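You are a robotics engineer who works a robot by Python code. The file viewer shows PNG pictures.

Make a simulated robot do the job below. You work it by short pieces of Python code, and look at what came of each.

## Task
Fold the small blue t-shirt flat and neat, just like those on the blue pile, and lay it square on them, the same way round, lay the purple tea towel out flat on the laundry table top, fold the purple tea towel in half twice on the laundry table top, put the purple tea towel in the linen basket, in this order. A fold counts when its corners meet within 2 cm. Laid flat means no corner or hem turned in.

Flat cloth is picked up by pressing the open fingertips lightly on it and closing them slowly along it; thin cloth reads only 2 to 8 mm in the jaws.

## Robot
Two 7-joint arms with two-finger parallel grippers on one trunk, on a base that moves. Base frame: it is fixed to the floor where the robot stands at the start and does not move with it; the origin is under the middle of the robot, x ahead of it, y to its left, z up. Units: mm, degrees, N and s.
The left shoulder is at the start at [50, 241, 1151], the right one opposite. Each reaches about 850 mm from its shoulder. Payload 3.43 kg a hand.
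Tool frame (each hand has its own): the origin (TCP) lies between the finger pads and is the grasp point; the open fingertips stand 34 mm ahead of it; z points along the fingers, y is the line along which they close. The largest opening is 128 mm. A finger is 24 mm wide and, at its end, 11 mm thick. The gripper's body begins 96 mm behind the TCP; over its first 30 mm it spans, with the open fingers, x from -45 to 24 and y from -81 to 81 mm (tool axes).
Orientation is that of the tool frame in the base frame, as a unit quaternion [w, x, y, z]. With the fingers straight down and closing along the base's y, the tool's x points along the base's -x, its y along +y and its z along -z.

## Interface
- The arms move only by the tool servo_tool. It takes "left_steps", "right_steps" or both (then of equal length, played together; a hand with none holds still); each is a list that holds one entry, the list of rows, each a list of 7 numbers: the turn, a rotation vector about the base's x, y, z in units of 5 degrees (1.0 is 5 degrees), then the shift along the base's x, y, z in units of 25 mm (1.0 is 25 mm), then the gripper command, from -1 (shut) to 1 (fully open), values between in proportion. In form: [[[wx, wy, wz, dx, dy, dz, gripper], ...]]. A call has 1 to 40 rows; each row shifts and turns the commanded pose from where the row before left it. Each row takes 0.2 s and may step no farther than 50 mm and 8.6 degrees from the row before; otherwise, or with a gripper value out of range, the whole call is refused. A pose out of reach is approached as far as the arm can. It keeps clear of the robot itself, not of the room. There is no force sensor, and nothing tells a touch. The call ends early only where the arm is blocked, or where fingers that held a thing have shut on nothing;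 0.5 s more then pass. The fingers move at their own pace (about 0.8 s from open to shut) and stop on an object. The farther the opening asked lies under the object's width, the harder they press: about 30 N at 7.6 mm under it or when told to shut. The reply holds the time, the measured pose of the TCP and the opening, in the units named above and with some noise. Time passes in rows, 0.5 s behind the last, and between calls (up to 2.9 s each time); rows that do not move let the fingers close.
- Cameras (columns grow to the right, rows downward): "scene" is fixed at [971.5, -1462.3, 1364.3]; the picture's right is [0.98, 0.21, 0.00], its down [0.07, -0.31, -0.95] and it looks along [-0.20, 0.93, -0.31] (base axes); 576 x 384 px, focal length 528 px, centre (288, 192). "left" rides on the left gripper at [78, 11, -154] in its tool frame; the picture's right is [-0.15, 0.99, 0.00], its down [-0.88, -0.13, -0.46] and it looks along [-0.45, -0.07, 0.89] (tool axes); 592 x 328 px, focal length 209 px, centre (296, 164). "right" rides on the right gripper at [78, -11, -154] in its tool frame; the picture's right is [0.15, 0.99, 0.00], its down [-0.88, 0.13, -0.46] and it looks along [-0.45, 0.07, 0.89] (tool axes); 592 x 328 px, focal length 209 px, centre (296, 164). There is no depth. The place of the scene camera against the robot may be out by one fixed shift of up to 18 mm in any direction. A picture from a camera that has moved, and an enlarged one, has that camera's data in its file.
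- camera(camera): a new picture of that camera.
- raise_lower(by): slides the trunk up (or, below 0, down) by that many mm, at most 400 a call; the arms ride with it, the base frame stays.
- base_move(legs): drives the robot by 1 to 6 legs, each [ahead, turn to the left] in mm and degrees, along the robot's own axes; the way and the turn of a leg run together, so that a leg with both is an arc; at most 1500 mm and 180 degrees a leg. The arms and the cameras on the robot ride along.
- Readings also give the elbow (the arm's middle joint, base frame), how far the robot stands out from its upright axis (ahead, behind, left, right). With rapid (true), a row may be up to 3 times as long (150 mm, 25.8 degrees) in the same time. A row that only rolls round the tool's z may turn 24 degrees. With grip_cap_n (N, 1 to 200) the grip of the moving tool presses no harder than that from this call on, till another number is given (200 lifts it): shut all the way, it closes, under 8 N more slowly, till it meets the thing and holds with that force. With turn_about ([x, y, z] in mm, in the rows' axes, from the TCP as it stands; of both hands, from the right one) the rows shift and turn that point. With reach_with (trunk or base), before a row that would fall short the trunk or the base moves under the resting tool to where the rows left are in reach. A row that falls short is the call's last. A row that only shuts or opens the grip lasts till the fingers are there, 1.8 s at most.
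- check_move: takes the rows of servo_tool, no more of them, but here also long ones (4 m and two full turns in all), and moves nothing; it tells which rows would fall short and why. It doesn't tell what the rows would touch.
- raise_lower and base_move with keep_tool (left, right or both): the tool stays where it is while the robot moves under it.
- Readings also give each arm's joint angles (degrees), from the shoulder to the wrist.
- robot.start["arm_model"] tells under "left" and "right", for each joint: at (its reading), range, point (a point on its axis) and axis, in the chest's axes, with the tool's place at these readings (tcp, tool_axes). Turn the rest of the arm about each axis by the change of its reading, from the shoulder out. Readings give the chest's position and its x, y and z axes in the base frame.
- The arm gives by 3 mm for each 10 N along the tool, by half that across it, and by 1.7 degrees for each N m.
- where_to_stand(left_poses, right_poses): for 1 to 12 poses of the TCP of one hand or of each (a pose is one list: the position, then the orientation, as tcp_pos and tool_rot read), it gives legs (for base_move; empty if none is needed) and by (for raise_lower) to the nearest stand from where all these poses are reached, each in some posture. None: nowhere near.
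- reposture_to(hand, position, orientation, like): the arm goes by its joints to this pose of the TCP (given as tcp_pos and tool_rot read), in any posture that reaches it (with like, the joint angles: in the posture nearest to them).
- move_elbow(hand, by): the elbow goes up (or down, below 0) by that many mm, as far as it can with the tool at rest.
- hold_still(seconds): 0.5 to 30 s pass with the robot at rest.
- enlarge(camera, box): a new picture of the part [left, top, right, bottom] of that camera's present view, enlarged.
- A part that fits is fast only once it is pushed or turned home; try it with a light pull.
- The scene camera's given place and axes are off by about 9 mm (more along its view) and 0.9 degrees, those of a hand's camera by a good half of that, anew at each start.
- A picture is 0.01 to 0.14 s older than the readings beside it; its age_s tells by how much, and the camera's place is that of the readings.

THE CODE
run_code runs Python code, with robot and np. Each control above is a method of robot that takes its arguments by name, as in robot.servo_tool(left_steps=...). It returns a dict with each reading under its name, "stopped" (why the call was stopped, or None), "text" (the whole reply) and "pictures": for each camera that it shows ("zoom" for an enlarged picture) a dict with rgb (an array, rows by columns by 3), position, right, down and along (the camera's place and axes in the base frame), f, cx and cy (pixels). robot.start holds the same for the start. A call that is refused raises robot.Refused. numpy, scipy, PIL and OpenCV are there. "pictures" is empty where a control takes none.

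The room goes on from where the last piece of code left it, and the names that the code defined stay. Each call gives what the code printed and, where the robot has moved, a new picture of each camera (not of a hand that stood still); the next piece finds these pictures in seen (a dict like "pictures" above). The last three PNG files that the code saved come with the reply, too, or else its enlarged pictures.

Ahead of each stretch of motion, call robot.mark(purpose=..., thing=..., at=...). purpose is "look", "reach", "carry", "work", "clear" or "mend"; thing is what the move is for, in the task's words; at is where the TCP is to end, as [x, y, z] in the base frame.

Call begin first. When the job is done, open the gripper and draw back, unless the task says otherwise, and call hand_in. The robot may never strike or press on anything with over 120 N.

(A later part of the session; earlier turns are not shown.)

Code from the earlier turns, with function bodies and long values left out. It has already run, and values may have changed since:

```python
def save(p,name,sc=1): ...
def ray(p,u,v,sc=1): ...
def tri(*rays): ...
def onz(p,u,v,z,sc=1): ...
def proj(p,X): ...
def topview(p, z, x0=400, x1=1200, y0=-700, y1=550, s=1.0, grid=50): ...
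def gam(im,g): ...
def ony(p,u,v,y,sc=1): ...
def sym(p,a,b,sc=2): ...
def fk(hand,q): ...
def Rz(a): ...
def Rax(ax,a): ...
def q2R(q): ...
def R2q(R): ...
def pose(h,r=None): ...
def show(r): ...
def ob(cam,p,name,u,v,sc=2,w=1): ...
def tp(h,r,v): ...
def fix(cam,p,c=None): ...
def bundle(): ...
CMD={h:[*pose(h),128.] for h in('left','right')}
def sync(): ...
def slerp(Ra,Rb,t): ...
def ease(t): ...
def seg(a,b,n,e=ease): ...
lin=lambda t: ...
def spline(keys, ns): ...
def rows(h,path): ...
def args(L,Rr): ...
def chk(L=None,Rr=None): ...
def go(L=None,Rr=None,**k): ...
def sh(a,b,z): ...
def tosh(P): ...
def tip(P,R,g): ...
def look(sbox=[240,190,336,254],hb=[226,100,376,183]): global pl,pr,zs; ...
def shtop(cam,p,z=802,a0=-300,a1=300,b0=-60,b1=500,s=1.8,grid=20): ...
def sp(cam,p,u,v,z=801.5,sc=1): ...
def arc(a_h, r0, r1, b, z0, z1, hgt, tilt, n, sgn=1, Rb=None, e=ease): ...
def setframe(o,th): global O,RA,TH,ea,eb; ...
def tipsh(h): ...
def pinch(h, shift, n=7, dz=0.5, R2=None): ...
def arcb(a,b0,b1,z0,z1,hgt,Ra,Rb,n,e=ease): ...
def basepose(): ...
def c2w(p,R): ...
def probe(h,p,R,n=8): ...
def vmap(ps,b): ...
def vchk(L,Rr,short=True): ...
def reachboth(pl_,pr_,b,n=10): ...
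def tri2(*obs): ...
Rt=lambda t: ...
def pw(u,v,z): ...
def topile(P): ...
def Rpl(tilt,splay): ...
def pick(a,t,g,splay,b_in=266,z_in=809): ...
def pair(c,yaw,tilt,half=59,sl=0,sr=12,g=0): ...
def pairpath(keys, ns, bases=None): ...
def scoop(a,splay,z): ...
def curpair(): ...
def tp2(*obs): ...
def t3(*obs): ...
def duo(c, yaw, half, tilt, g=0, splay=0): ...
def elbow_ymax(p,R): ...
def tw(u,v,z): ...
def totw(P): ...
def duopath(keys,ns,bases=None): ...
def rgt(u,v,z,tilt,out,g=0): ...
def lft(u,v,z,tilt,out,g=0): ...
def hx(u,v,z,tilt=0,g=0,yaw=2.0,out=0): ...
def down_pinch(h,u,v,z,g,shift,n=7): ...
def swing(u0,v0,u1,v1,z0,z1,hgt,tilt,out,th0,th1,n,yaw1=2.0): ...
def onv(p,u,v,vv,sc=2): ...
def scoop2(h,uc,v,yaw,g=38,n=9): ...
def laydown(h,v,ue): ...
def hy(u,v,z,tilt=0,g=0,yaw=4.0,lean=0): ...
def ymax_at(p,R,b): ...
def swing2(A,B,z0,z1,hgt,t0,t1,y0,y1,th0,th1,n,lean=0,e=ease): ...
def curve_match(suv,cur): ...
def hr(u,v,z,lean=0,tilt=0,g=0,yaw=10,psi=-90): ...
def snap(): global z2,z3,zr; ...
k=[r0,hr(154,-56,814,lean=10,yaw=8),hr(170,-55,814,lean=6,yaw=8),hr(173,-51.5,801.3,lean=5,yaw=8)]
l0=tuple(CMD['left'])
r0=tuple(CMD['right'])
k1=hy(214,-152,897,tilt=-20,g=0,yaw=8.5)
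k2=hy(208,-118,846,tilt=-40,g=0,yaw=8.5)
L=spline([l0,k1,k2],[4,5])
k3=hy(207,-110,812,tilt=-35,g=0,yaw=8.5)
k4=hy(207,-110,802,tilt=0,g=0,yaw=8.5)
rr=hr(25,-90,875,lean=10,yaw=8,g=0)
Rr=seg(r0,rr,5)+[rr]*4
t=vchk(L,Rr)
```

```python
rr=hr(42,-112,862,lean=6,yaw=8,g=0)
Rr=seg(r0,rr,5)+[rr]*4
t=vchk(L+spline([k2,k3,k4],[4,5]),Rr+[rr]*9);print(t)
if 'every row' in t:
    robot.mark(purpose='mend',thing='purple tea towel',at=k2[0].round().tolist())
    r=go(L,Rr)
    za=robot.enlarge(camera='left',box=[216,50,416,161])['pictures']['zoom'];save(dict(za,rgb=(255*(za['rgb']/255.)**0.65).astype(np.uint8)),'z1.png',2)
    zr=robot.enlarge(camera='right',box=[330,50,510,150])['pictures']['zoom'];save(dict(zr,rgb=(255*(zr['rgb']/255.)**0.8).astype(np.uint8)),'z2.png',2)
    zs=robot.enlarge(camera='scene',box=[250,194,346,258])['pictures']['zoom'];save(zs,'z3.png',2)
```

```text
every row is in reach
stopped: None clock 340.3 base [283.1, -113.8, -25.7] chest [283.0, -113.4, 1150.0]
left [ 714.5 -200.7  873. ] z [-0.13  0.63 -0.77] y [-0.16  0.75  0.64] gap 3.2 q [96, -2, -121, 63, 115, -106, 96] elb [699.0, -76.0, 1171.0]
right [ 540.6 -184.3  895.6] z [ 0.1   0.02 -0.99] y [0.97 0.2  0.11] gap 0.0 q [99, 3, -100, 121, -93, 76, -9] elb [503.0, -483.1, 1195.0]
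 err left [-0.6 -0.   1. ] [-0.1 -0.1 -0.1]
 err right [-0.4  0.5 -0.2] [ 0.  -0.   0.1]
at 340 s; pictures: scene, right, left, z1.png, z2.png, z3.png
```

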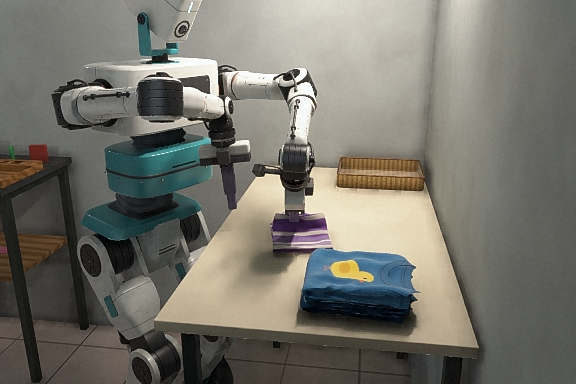

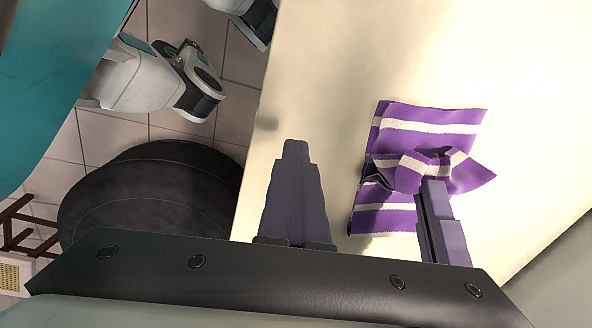

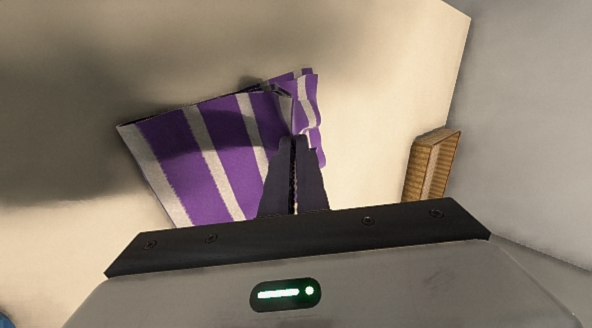

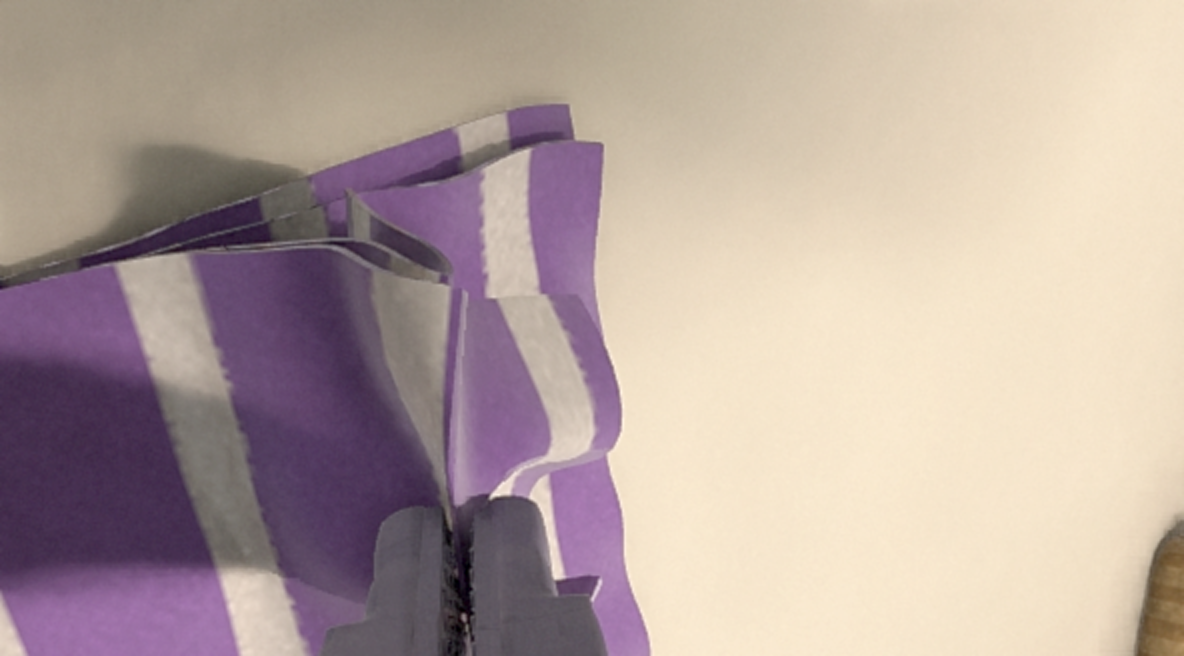

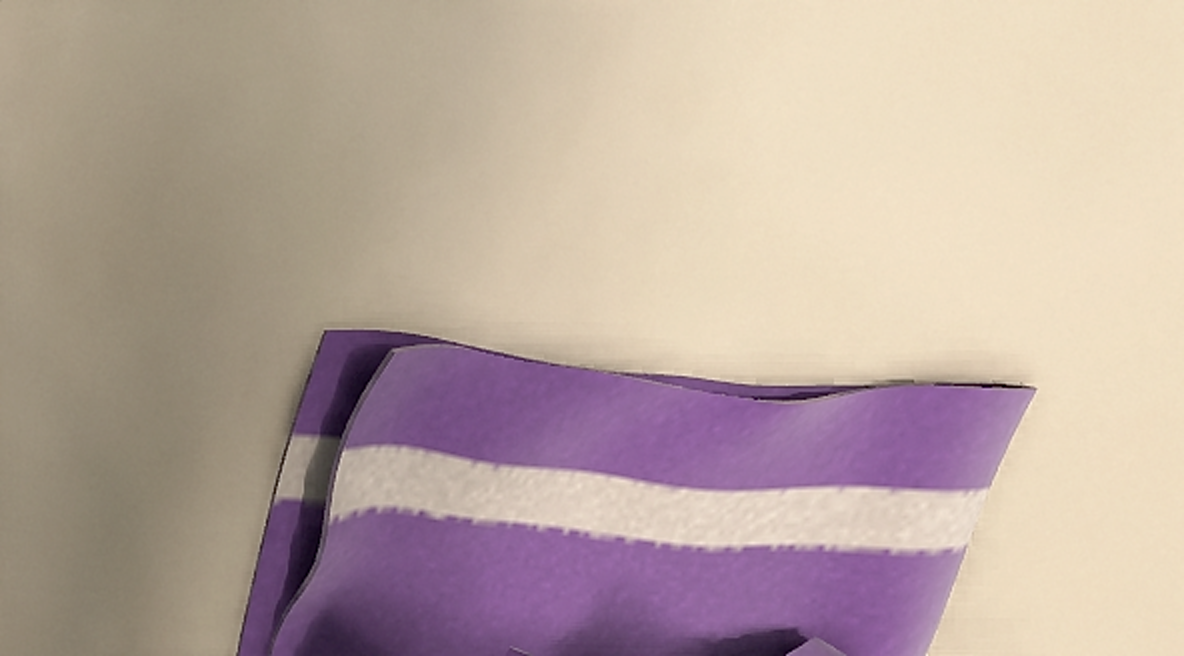

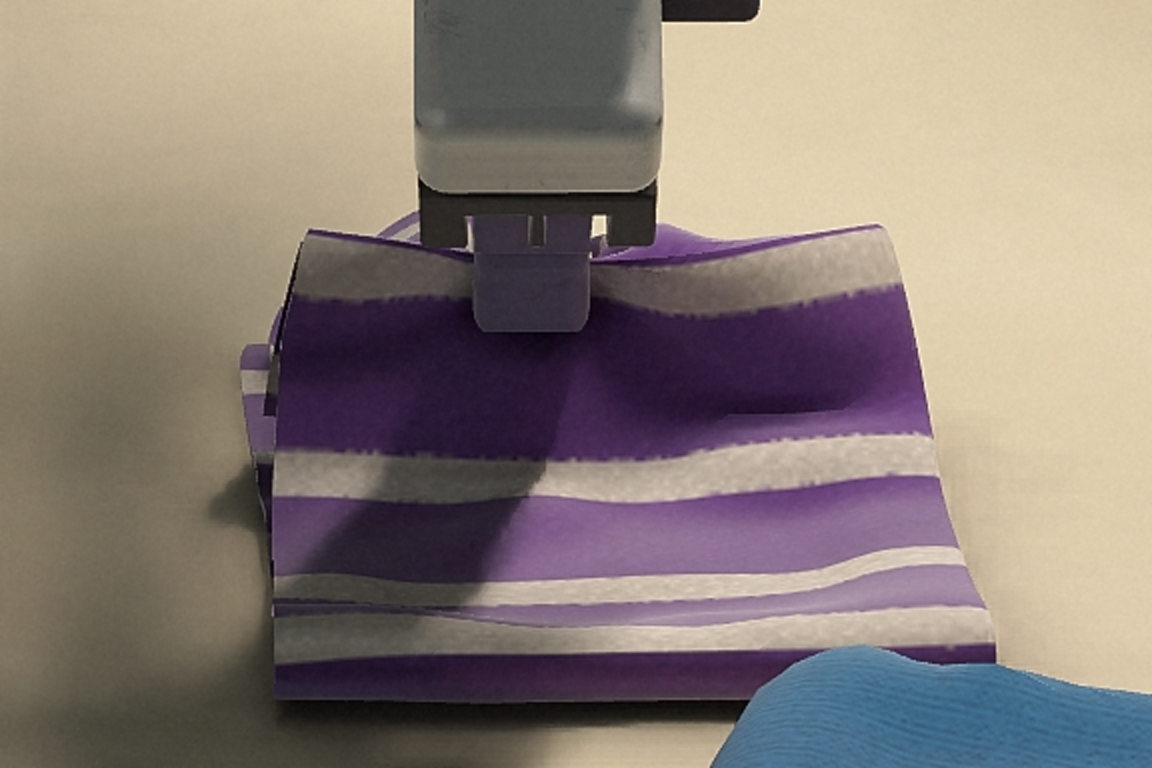

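```python
zr=robot.enlarge(camera='right',box=[345,130,505,220])['pictures']['zoom'];save(dict(zr,rgb=(255*(zr['rgb']/255.)**0.7).astype(np.uint8)),'z1.png',2)
zb=robot.enlarge(camera='left',box=[246,62,336,118])['pictures']['zoom'];save(dict(zb,rgb=(255*(zb['rgb']/255.)**0.6).astype(np.uint8)),'z2.png',2)
P,e=t3(('left',za,347,190),('scene',zs,263,413));print('L3 corner',totw(P),e)
print('L1',totw(onz(fix('left',za),568,104,800,2)),'fold',totw(onz(fix('scene',zs),274,680,805,2)))
```

```text
L3 corner [ 146.6 -112.8  809. ] [0.2, 0.2]
L1 [131.4 -49.8 800. ] fold [ 171.7 -243.5  805. ]
at 340 s; pictures: z1.png, z2.png
```

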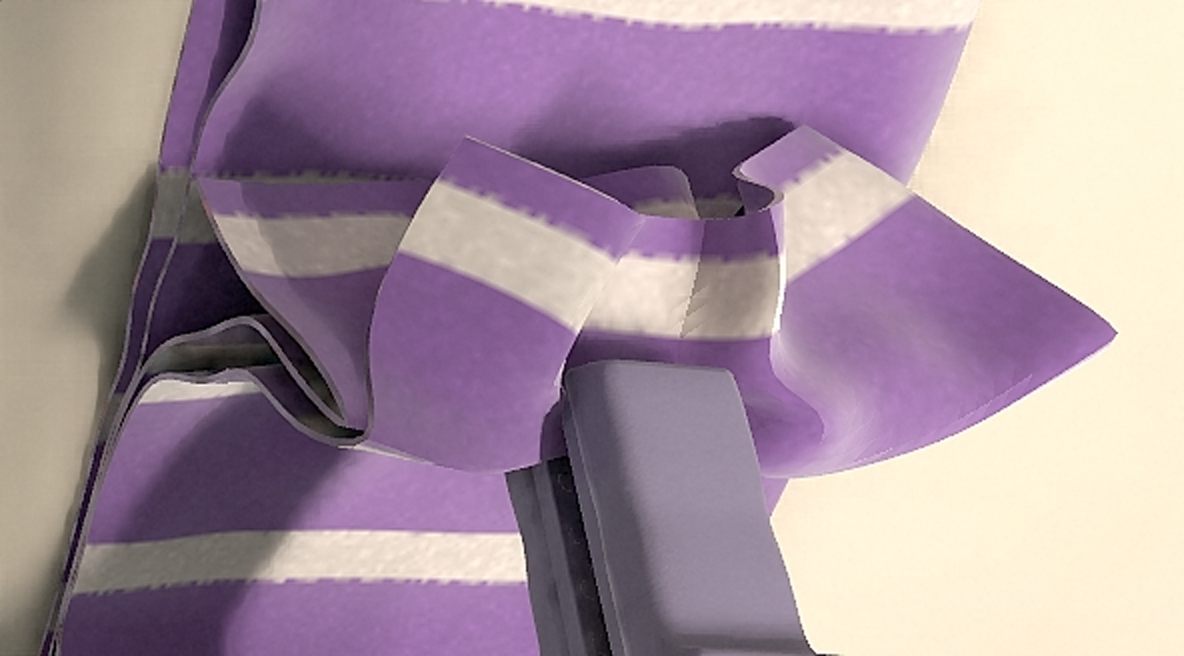

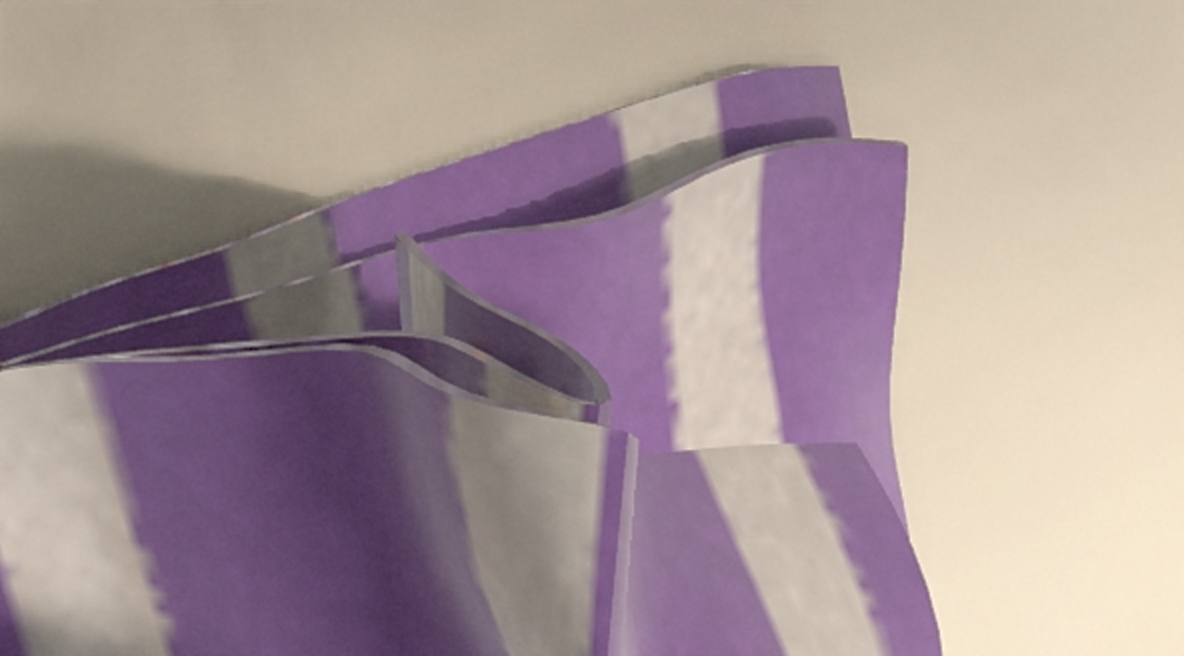

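```python
l0=tuple(CMD['left'])
k=[l0,hy(208.3,-121,837,tilt=-40,yaw=8.5),hy(210.5,-137,824,tilt=-40,yaw=8.5),hy(211.5,-144,815,tilt=-40,yaw=8.5)]
L=spline(k,[2,3,2])
t=vchk(L,None);print(t)
if 'every row' in t:
    robot.mark(purpose='mend',thing='purple tea towel',at=k[-1][0].round().tolist())
    r=go(L,None)
    za=robot.enlarge(camera='left',box=[216,50,416,161])['pictures']['zoom'];save(dict(za,rgb=(255*(za['rgb']/255.)**0.65).astype(np.uint8)),'z1.png',2)
    zr=robot.enlarge(camera='right',box=[325,120,505,220])['pictures']['zoom'];save(dict(zr,rgb=(255*(zr['rgb']/255.)**0.7).astype(np.uint8)),'z2.png',2)
```

```text
every row is in reach
stopped: None clock 342.1 base [283.1, -113.8, -25.7] chest [283.0, -113.5, 1150.0]
left [ 720.6 -226.7  841.6] z [-0.14  0.63 -0.76] y [-0.16  0.75  0.65] gap 3.2 q [89, -9, -122, 48, 112, -107, 90] elb [677.0, -108.0, 1135.0]
right [ 540.8 -184.6  895.4] z [ 0.1   0.02 -0.99] y [0.97 0.2  0.11] gap 0.0 q [99, 3, -100, 121, -93, 76, -9] elb [503.0, -483.1, 1195.0]
 err left [ 0.3 -0.3  0.6] [ 0.3  0.  -0.1]
at 342 s; pictures: scene, left, z1.png, z2.png
```

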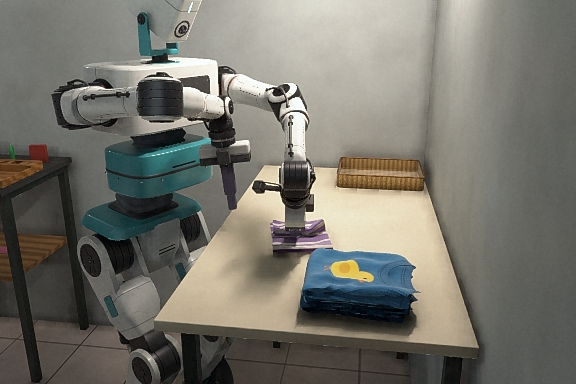

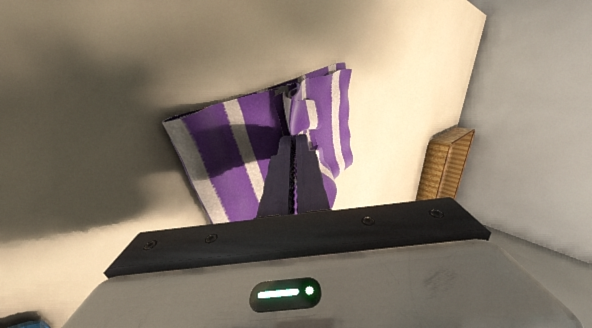

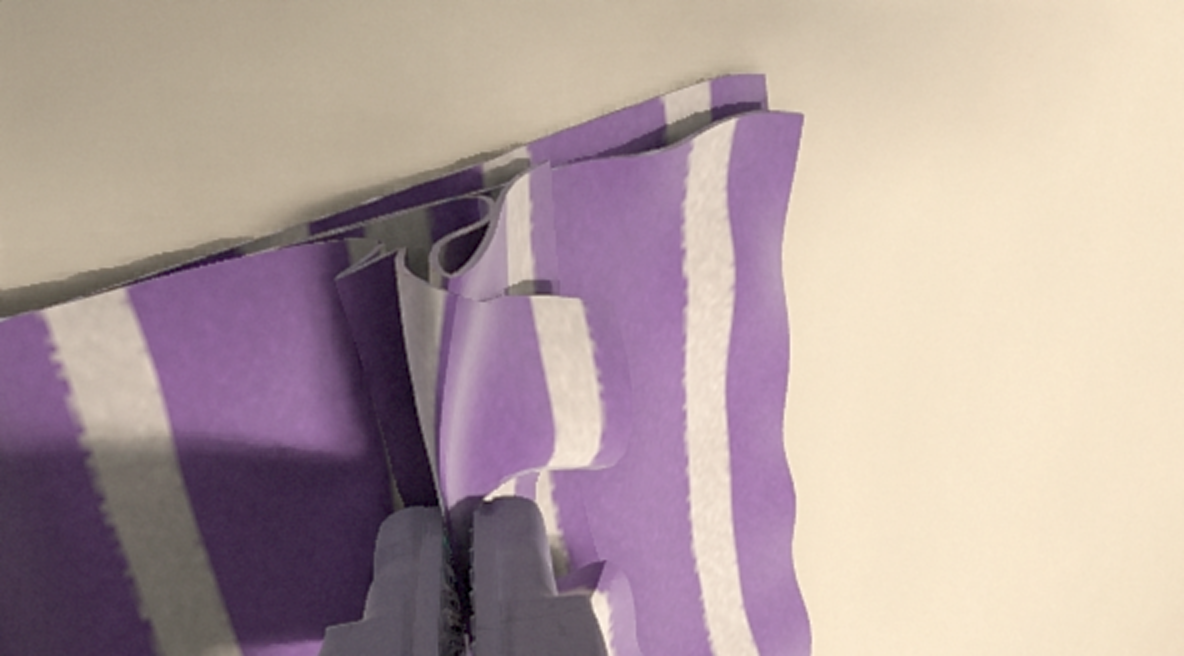

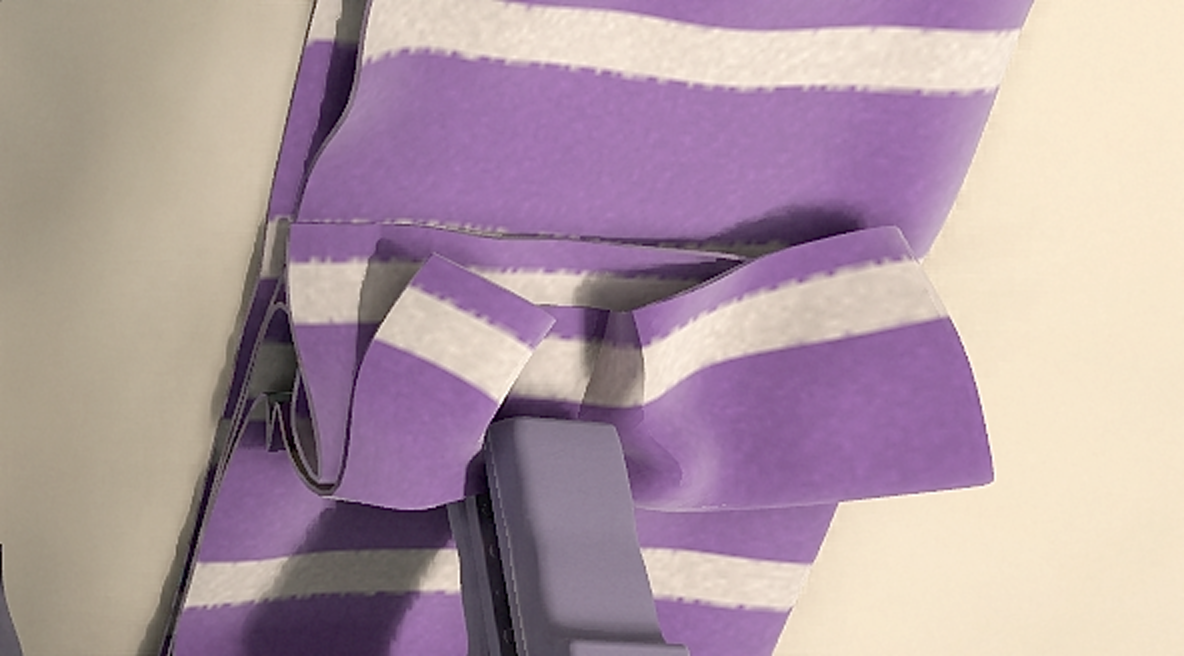

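```python
l0=tuple(CMD['left'])
k=[l0,hy(207,-111,814,tilt=-34,yaw=8.5)]
L=seg(l0,k[1],6)
t=vchk(L,None);print(t)
if 'every row' in t:
    robot.mark(purpose='mend',thing='purple tea towel',at=k[-1][0].round().tolist())
    r=go(L,None)
    za=robot.enlarge(camera='left',box=[216,50,416,161])['pictures']['zoom'];save(dict(za,rgb=(255*(za['rgb']/255.)**0.65).astype(np.uint8)),'z1.png',2)
    zr=robot.enlarge(camera='right',box=[325,90,505,210])['pictures']['zoom'];save(dict(zr,rgb=(255*(zr['rgb']/255.)**0.7).astype(np.uint8)),'z2.png',2)
```

```text
every row is in reach
stopped: None clock 343.8 base [283.0, -113.8, -25.7] chest [283.0, -113.5, 1151.2]
left [ 712.6 -191.1  842.9] z [-0.11  0.55 -0.83] y [-0.18  0.81  0.56] gap 3.2 q [96, 3, -121, 71, 112, -96, 99] elb [712.0, -52.0, 1171.0]
right [ 540.8 -184.6  895.4] z [ 0.1   0.02 -0.99] y [0.97 0.2  0.1 ] gap 0.0 q [99, 3, -100, 121, -93, 76, -9] elb [503.0, -483.1, 1195.0]
 err left [-0.4 -0.1  0.7] [ 0.1 -0.3 -0.2]
at 344 s; pictures: scene, left, z1.png, z2.png
```

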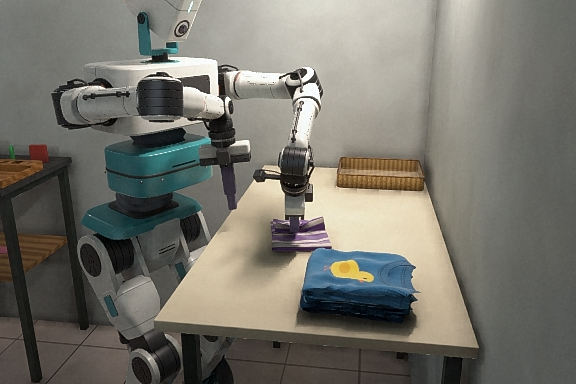

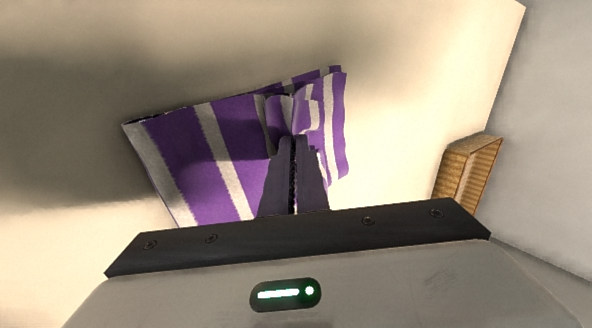

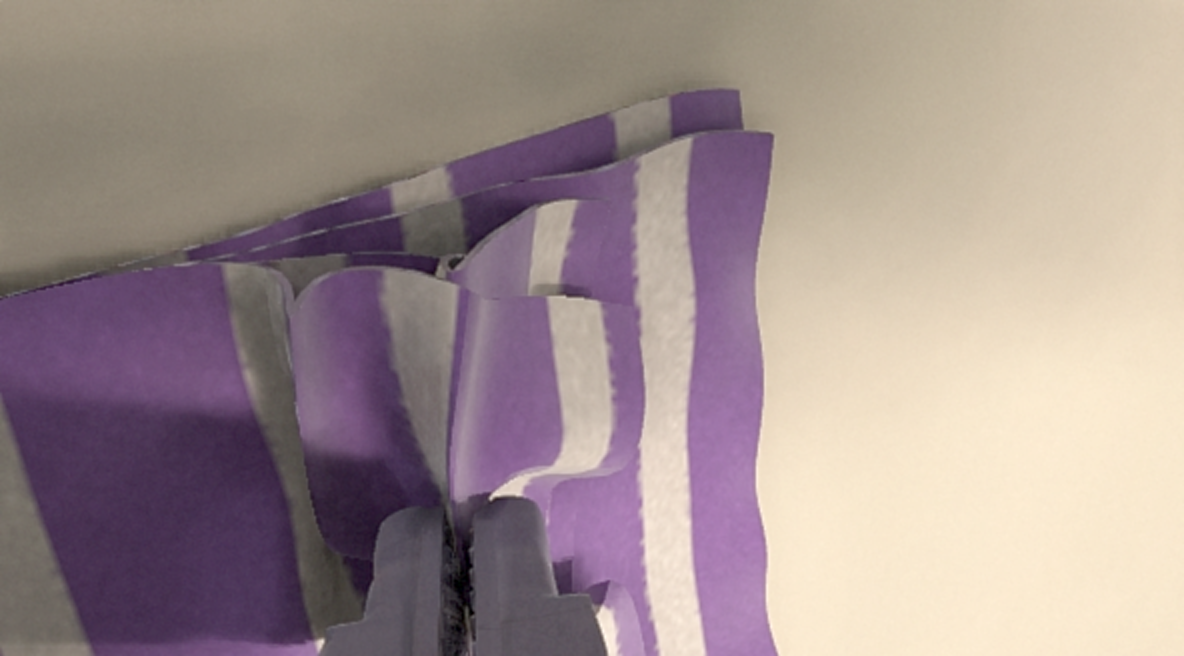

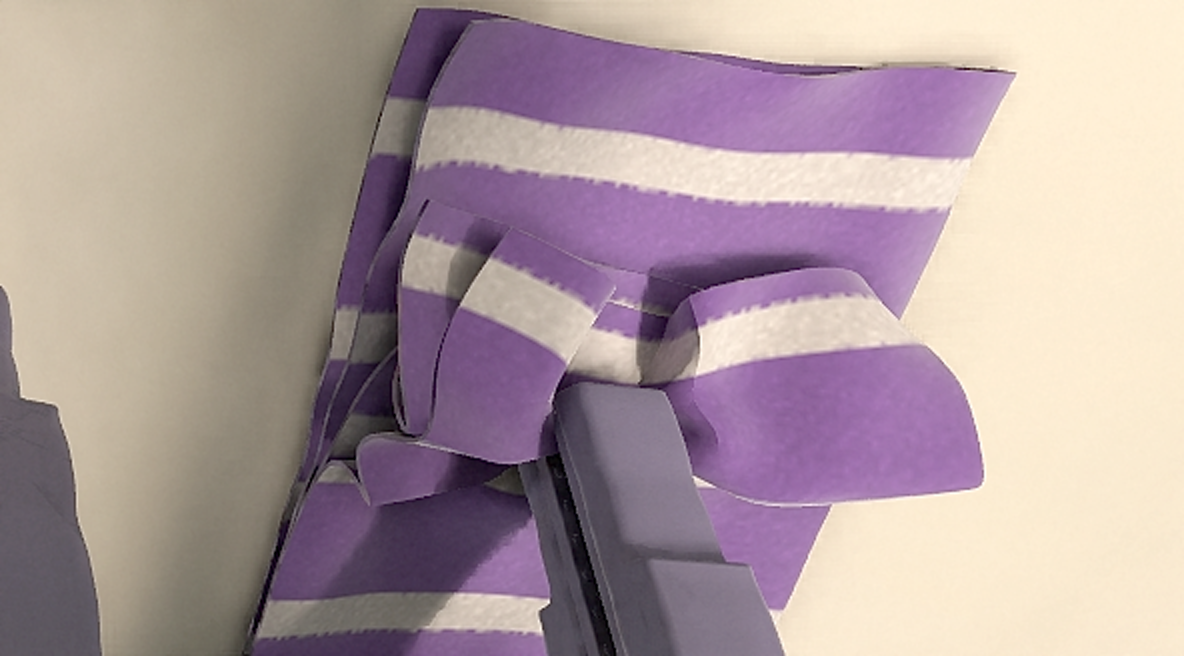

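```python
l0=tuple(CMD['left'])
nv=np.array([-np.sin(np.radians(8.5)),np.cos(np.radians(8.5))])
m0=np.array([206.7,-109.])
k1=hy(*m0,807.5,tilt=-8,yaw=8.5);k2=hy(*m0,802,tilt=0,yaw=8.5)
L=spline([l0,k1,k2],[4,2])
gp=3.2
for g in (10,17,24,31,38,45,51,57,57):
    ge=0.3*g+0.7*gp;gp=g
    m=m0+nv*(ge-3.2)/2
    L.append(hy(*m,802,tilt=0,g=g,yaw=8.5))
t=vchk(L,None);print(t)
if 'every row' in t:
    robot.mark(purpose='mend',thing='purple tea towel',at=L[-1][0].round().tolist())
    r=go(L,None)
    za=robot.enlarge(camera='left',box=[196,50,396,161])['pictures']['zoom'];save(dict(za,rgb=(255*(za['rgb']/255.)**0.65).astype(np.uint8)),'z1.png',2)
    zr=robot.enlarge(camera='right',box=[325,90,505,210])['pictures']['zoom'];save(dict(zr,rgb=(255*(zr['rgb']/255.)**0.7).astype(np.uint8)),'z2.png',2)
    zs=robot.enlarge(camera='scene',box=[255,198,345,258])['pictures']['zoom'];save(zs,'z3.png',2)
```

```text
every row is in reach
stopped: None clock 347.0 base [283.1, -113.8, -25.7] chest [282.8, -113.5, 1150.3]
left [ 702.9 -145.8  838.1] z [ 0.   -0.01 -1.  ] y [-0.21  0.98 -0.01] gap 56.7 q [104, 36, -122, 115, 90, -64, 114] elb [735.0, 125.0, 1203.0]
right [ 540.6 -184.7  895.5] z [ 0.1   0.02 -0.99] y [0.97 0.2  0.1 ] gap 0.0 q [99, 3, -100, 121, -93, 76, -9] elb [503.0, -483.1, 1195.0]
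 err left [-0.  -1.7  2.1] [-0.4 -0.3 -0. ]
at 347 s; pictures: scene, left, z1.png, z2.png, z3.png
```

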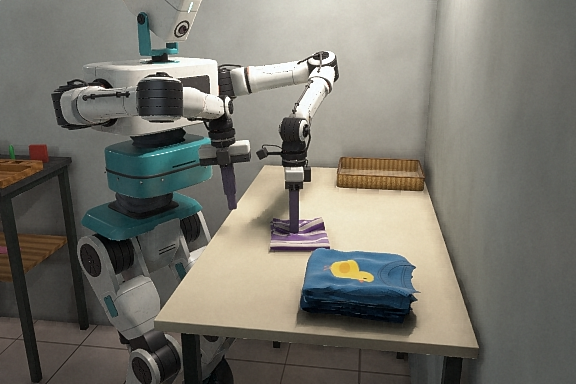

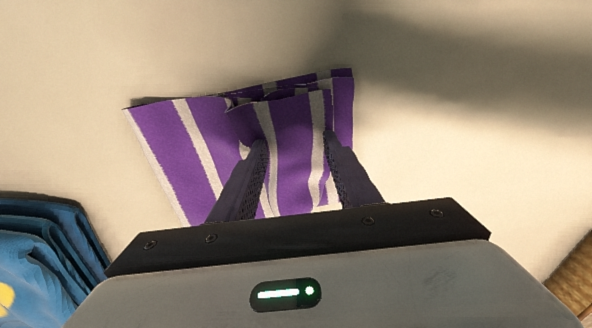

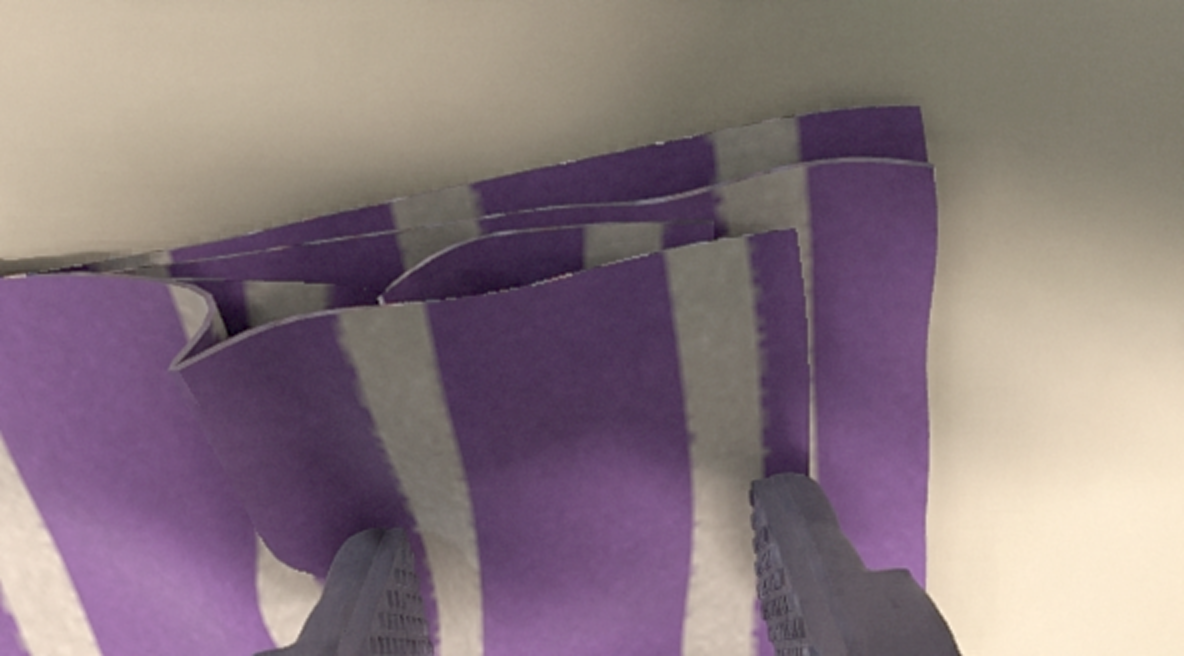

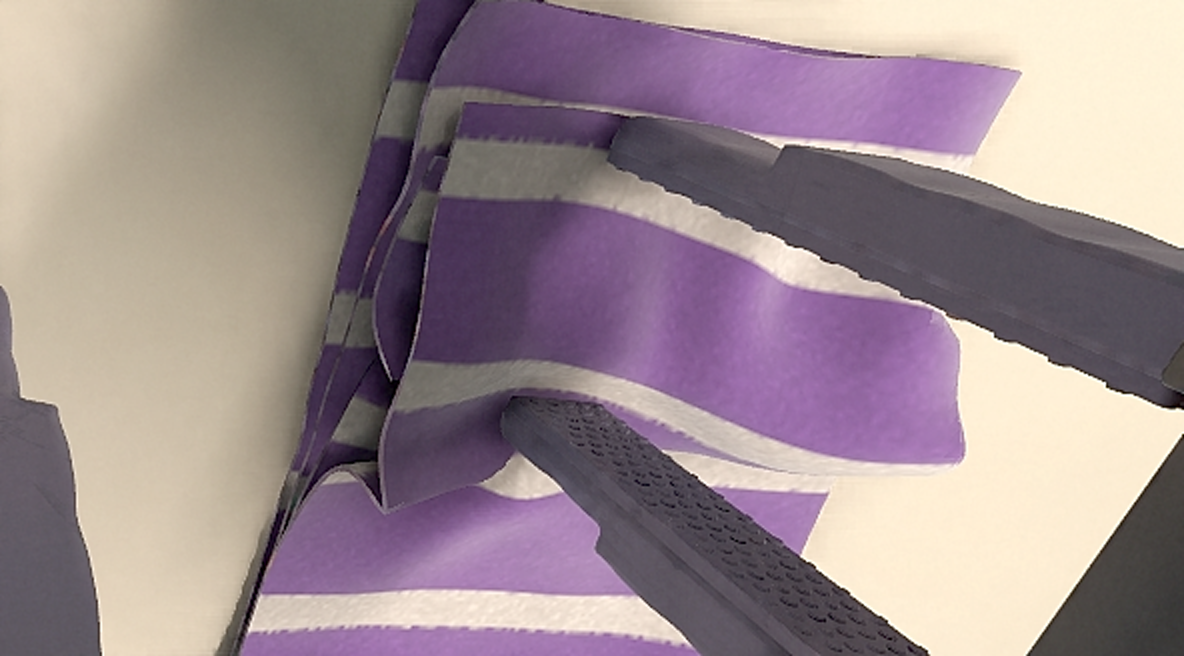

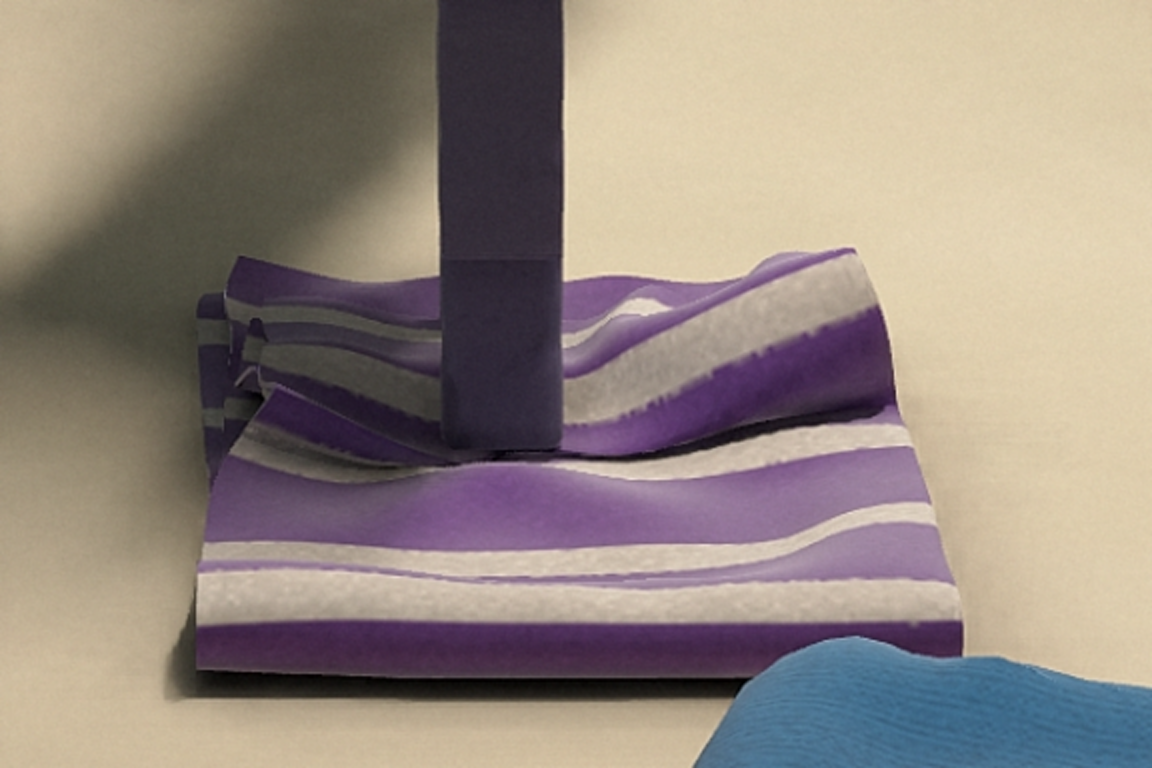

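```python
l0=tuple(CMD['left'])
k=[l0,hy(203,-83,822,tilt=0,g=62,yaw=8.5),hy(222,-88,850,tilt=0,g=95,yaw=8.5)]
L=spline(k,[2,3])
t=vchk(L,None);print(t)
if 'every row' in t:
    robot.mark(purpose='mend',thing='purple tea towel',at=L[-1][0].round().tolist())
    r=go(L,None)
    za=robot.enlarge(camera='left',box=[186,60,406,200])['pictures']['zoom'];save(dict(za,rgb=(255*(za['rgb']/255.)**0.65).astype(np.uint8)),'z1.png',2)
    zr=robot.enlarge(camera='right',box=[325,80,505,210])['pictures']['zoom'];save(dict(zr,rgb=(255*(zr['rgb']/255.)**0.7).astype(np.uint8)),'z2.png',2)
    zs=robot.enlarge(camera='scene',box=[255,198,345,258])['pictures']['zoom'];save(zs,'z3.png',2)
```

```text
every row is in reach
stopped: None clock 348.4 base [283.1, -113.8, -25.7] chest [283.0, -113.5, 1150.0]
left [ 722.5 -148.4  884.6] z [ 0.  0. -1.] y [-0.21  0.98 -0.  ] gap 94.7 q [109, 37, -119, 113, 98, -69, 108] elb [729.0, 133.0, 1225.0]
right [ 540.8 -184.6  895.5] z [ 0.1   0.02 -0.99] y [0.97 0.2  0.1 ] gap 0.0 q [99, 3, -100, 121, -93, 76, -9] elb [502.0, -483.0, 1195.0]
 err left [-0.   0.1  0.6] [ 0.  -0.1 -0. ]
at 348 s; pictures: scene, left, z1.png, z2.png, z3.png
```

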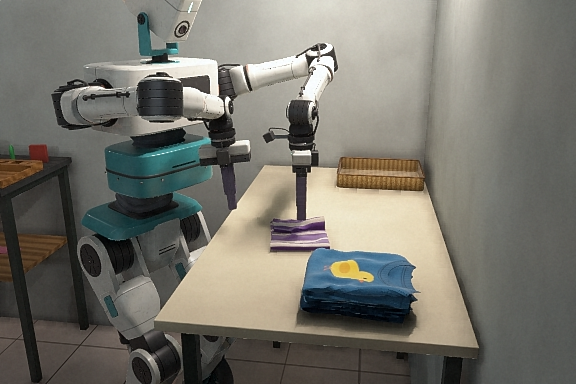

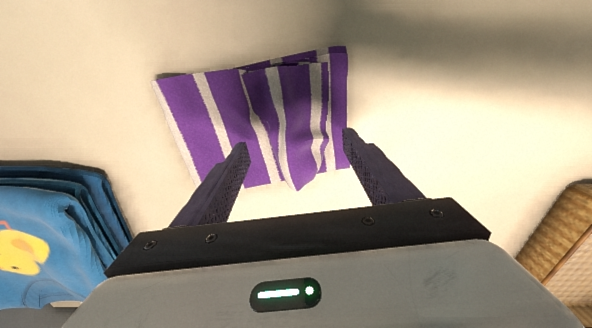

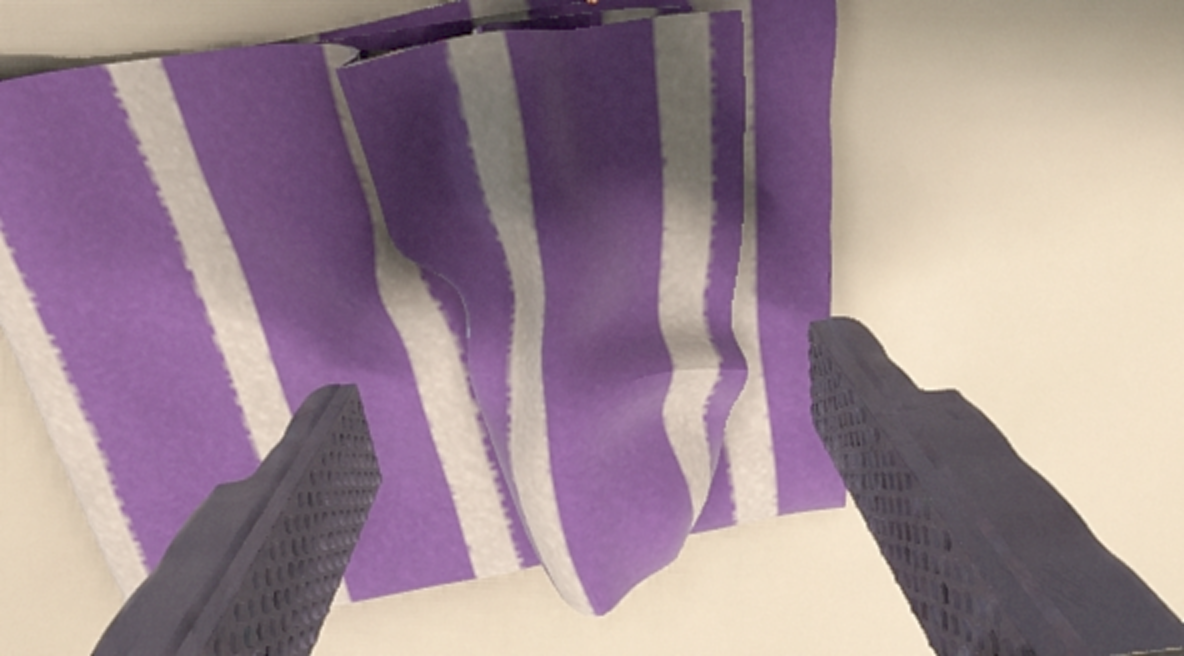

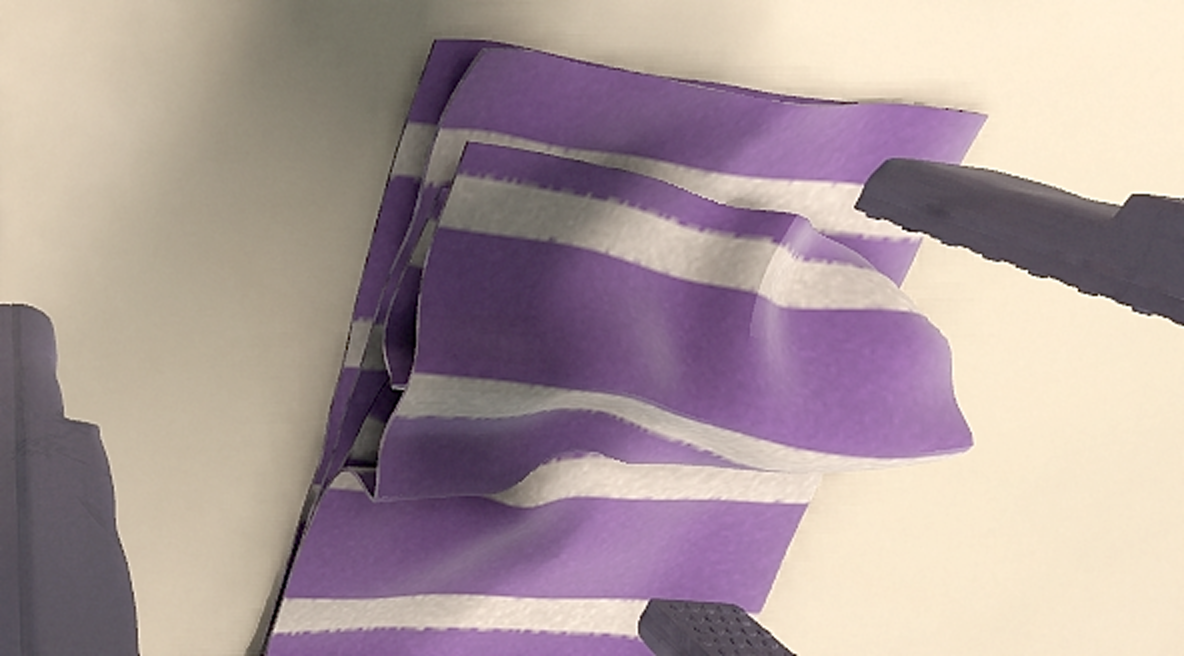

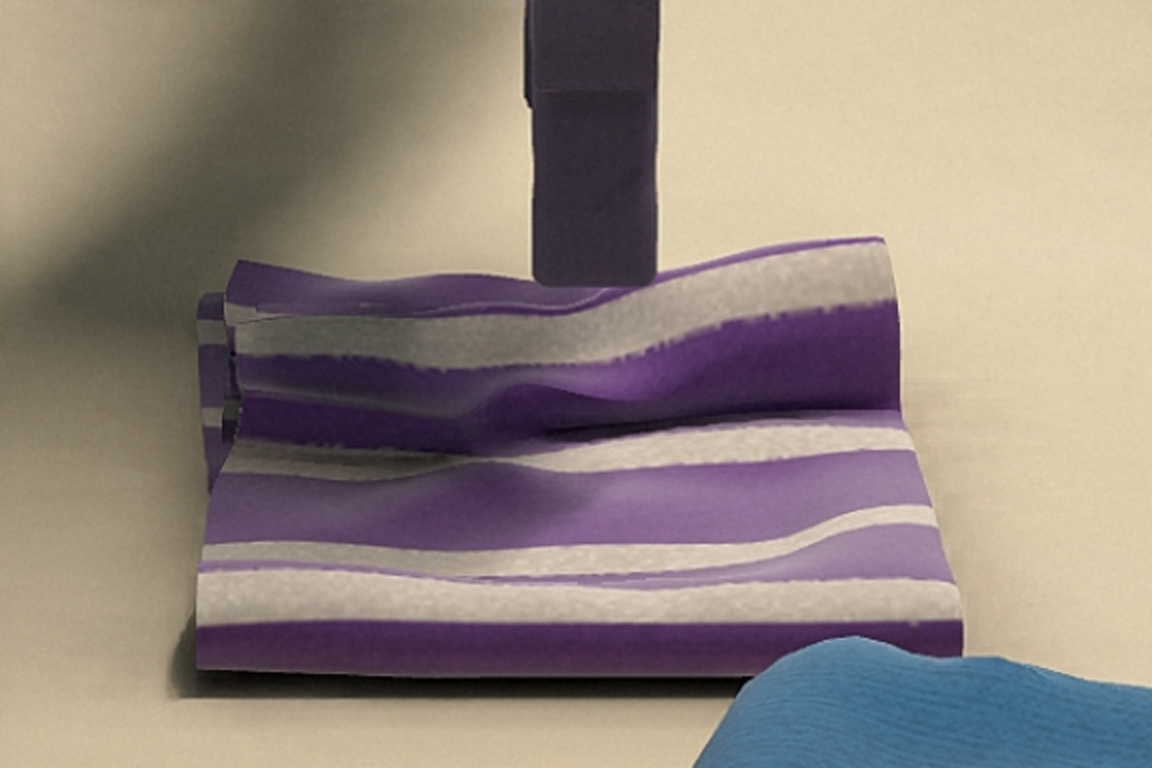

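```python
for nm,a,b in [('L4 corner',(742,10),(467,143)),('hem kink',(746,372),(797,215)),('hump apex',(600,612),(972,442)),('L4 pleat apex',(340,68),(378,497)),('bottom tube corner',(845,507),(987,116)),('hump front',(685,545),(948,345)),('stripe tube rear',(472,577),(808,504))]:
    P,e=t3(('left',za,*a),('right',zr,*b));print(nm,totw(P),e)
pr_=fix('right',zr)
print('L1',totw(onz(pr_,435,40,800,2)),'L2',totw(onz(pr_,485,48,807,2)),'L3',totw(onz(pr_,440,185,805,2)))
zb=robot.enlarge(camera='left',box=[226,36,356,90])['pictures']['zoom'];save(dict(zb,rgb=(255*(zb['rgb']/255.)**0.5).astype(np.uint8)),'z1.png',2)
zc=robot.enlarge(camera='right',box=[355,95,425,190])['pictures']['zoom'];save(dict(zc,rgb=(255*(zc['rgb']/255.)**0.55).astype(np.uint8)),'z2.png',2)
```

```text
L4 corner [144.9 -55.4 806.6] [1.3, 1.3]
hem kink [225.7 -48.8 816.4] [0.8, 0.8]
hump apex [280.3 -84.2 842.1] [0.3, 0.3]
L4 pleat apex [ 156.9 -141.1  821.9] [0.9, 0.9]
bottom tube corner [269.9 -15.5 804.3] [0.9, 0.9]
hump front [263.6 -64.2 836.3] [1.4, 1.4]
stripe tube rear [ 290.2 -120.   810.3] [0.7, 0.7]
L1 [129.7 -38.3 800. ] L2 [137.8 -36.8 807. ] L3 [143.9 -67.2 805. ]
at 348 s; pictures: z1.png, z2.png
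```

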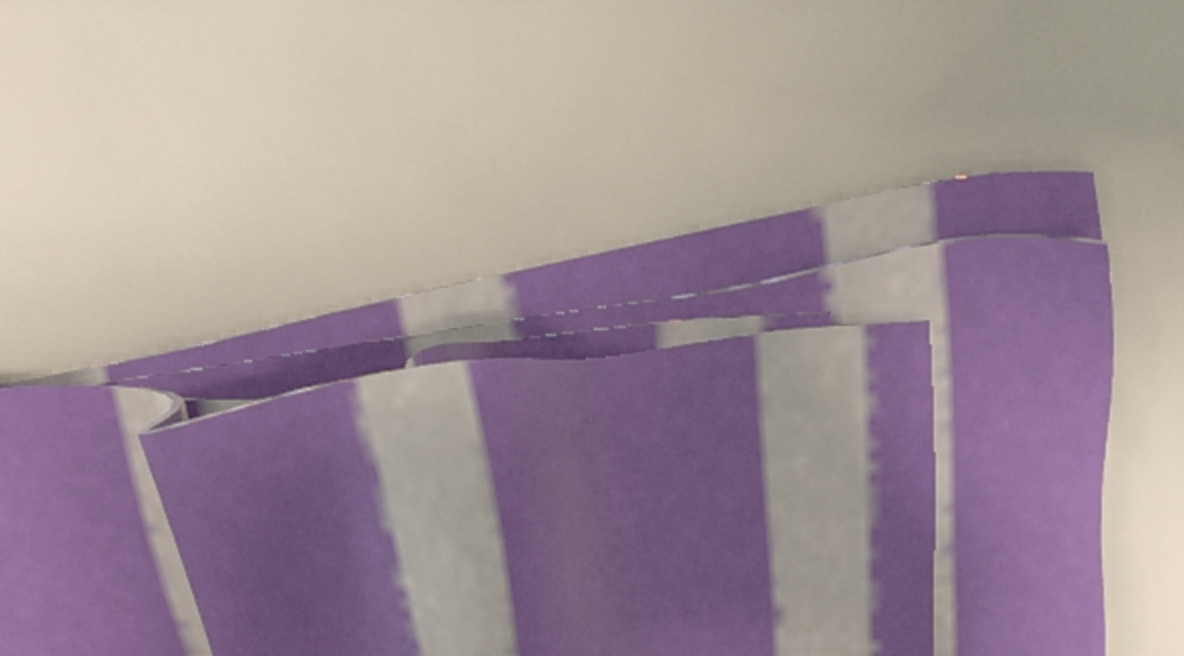

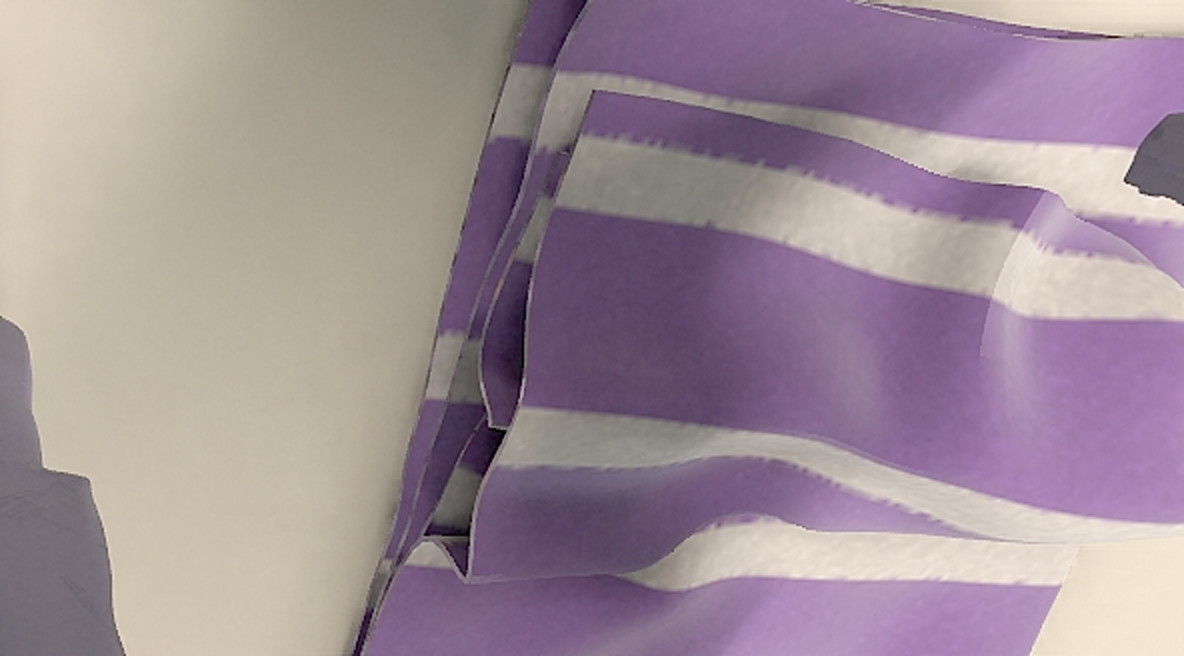

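```python
lc=robot.camera(camera='left')['pictures']['left']
zb=robot.enlarge(camera='left',box=[130,60,260,200])['pictures']['zoom'];save(dict(zb,rgb=(255*(zb['rgb']/255.)**0.7).astype(np.uint8)),'z1.png',2)
pl=fix('left',lc)
for u,v in [(152,79),(165,111),(180,147),(192,179)]:
    print([totw(onz(pl,u,v,z,1)).tolist() for z in (804,808,812)])
print(totw(t3(('left',lc,304,158),('scene',zs,196,640))[0]))
l0=tuple(CMD['left'])
k=[l0,hy(232,-170,856,tilt=-4,g=60,yaw=9),hy(236,-226,826,tilt=-6,g=48,yaw=9),hy(236,-226,802,tilt=-6,g=48,yaw=9)]
print(vchk(spline(k,[4,4,3]),None))
```

```text
[[164.1, -241.1, 804.0], [163.7, -238.6, 808.0], [163.3, -236.0, 812.0]]
[[198.1, -236.4, 804.0], [197.1, -234.0, 808.0], [196.2, -231.5, 812.0]]
[[242.4, -229.9, 804.0], [240.7, -227.6, 808.0], [239.1, -225.2, 812.0]]
[[288.6, -224.9, 804.0], [286.1, -222.6, 808.0], [283.8, -220.4, 812.0]]
[ 164.1 -237.8  809.1]
every row is in reach
at 348 s; pictures: scene, z1.png
```

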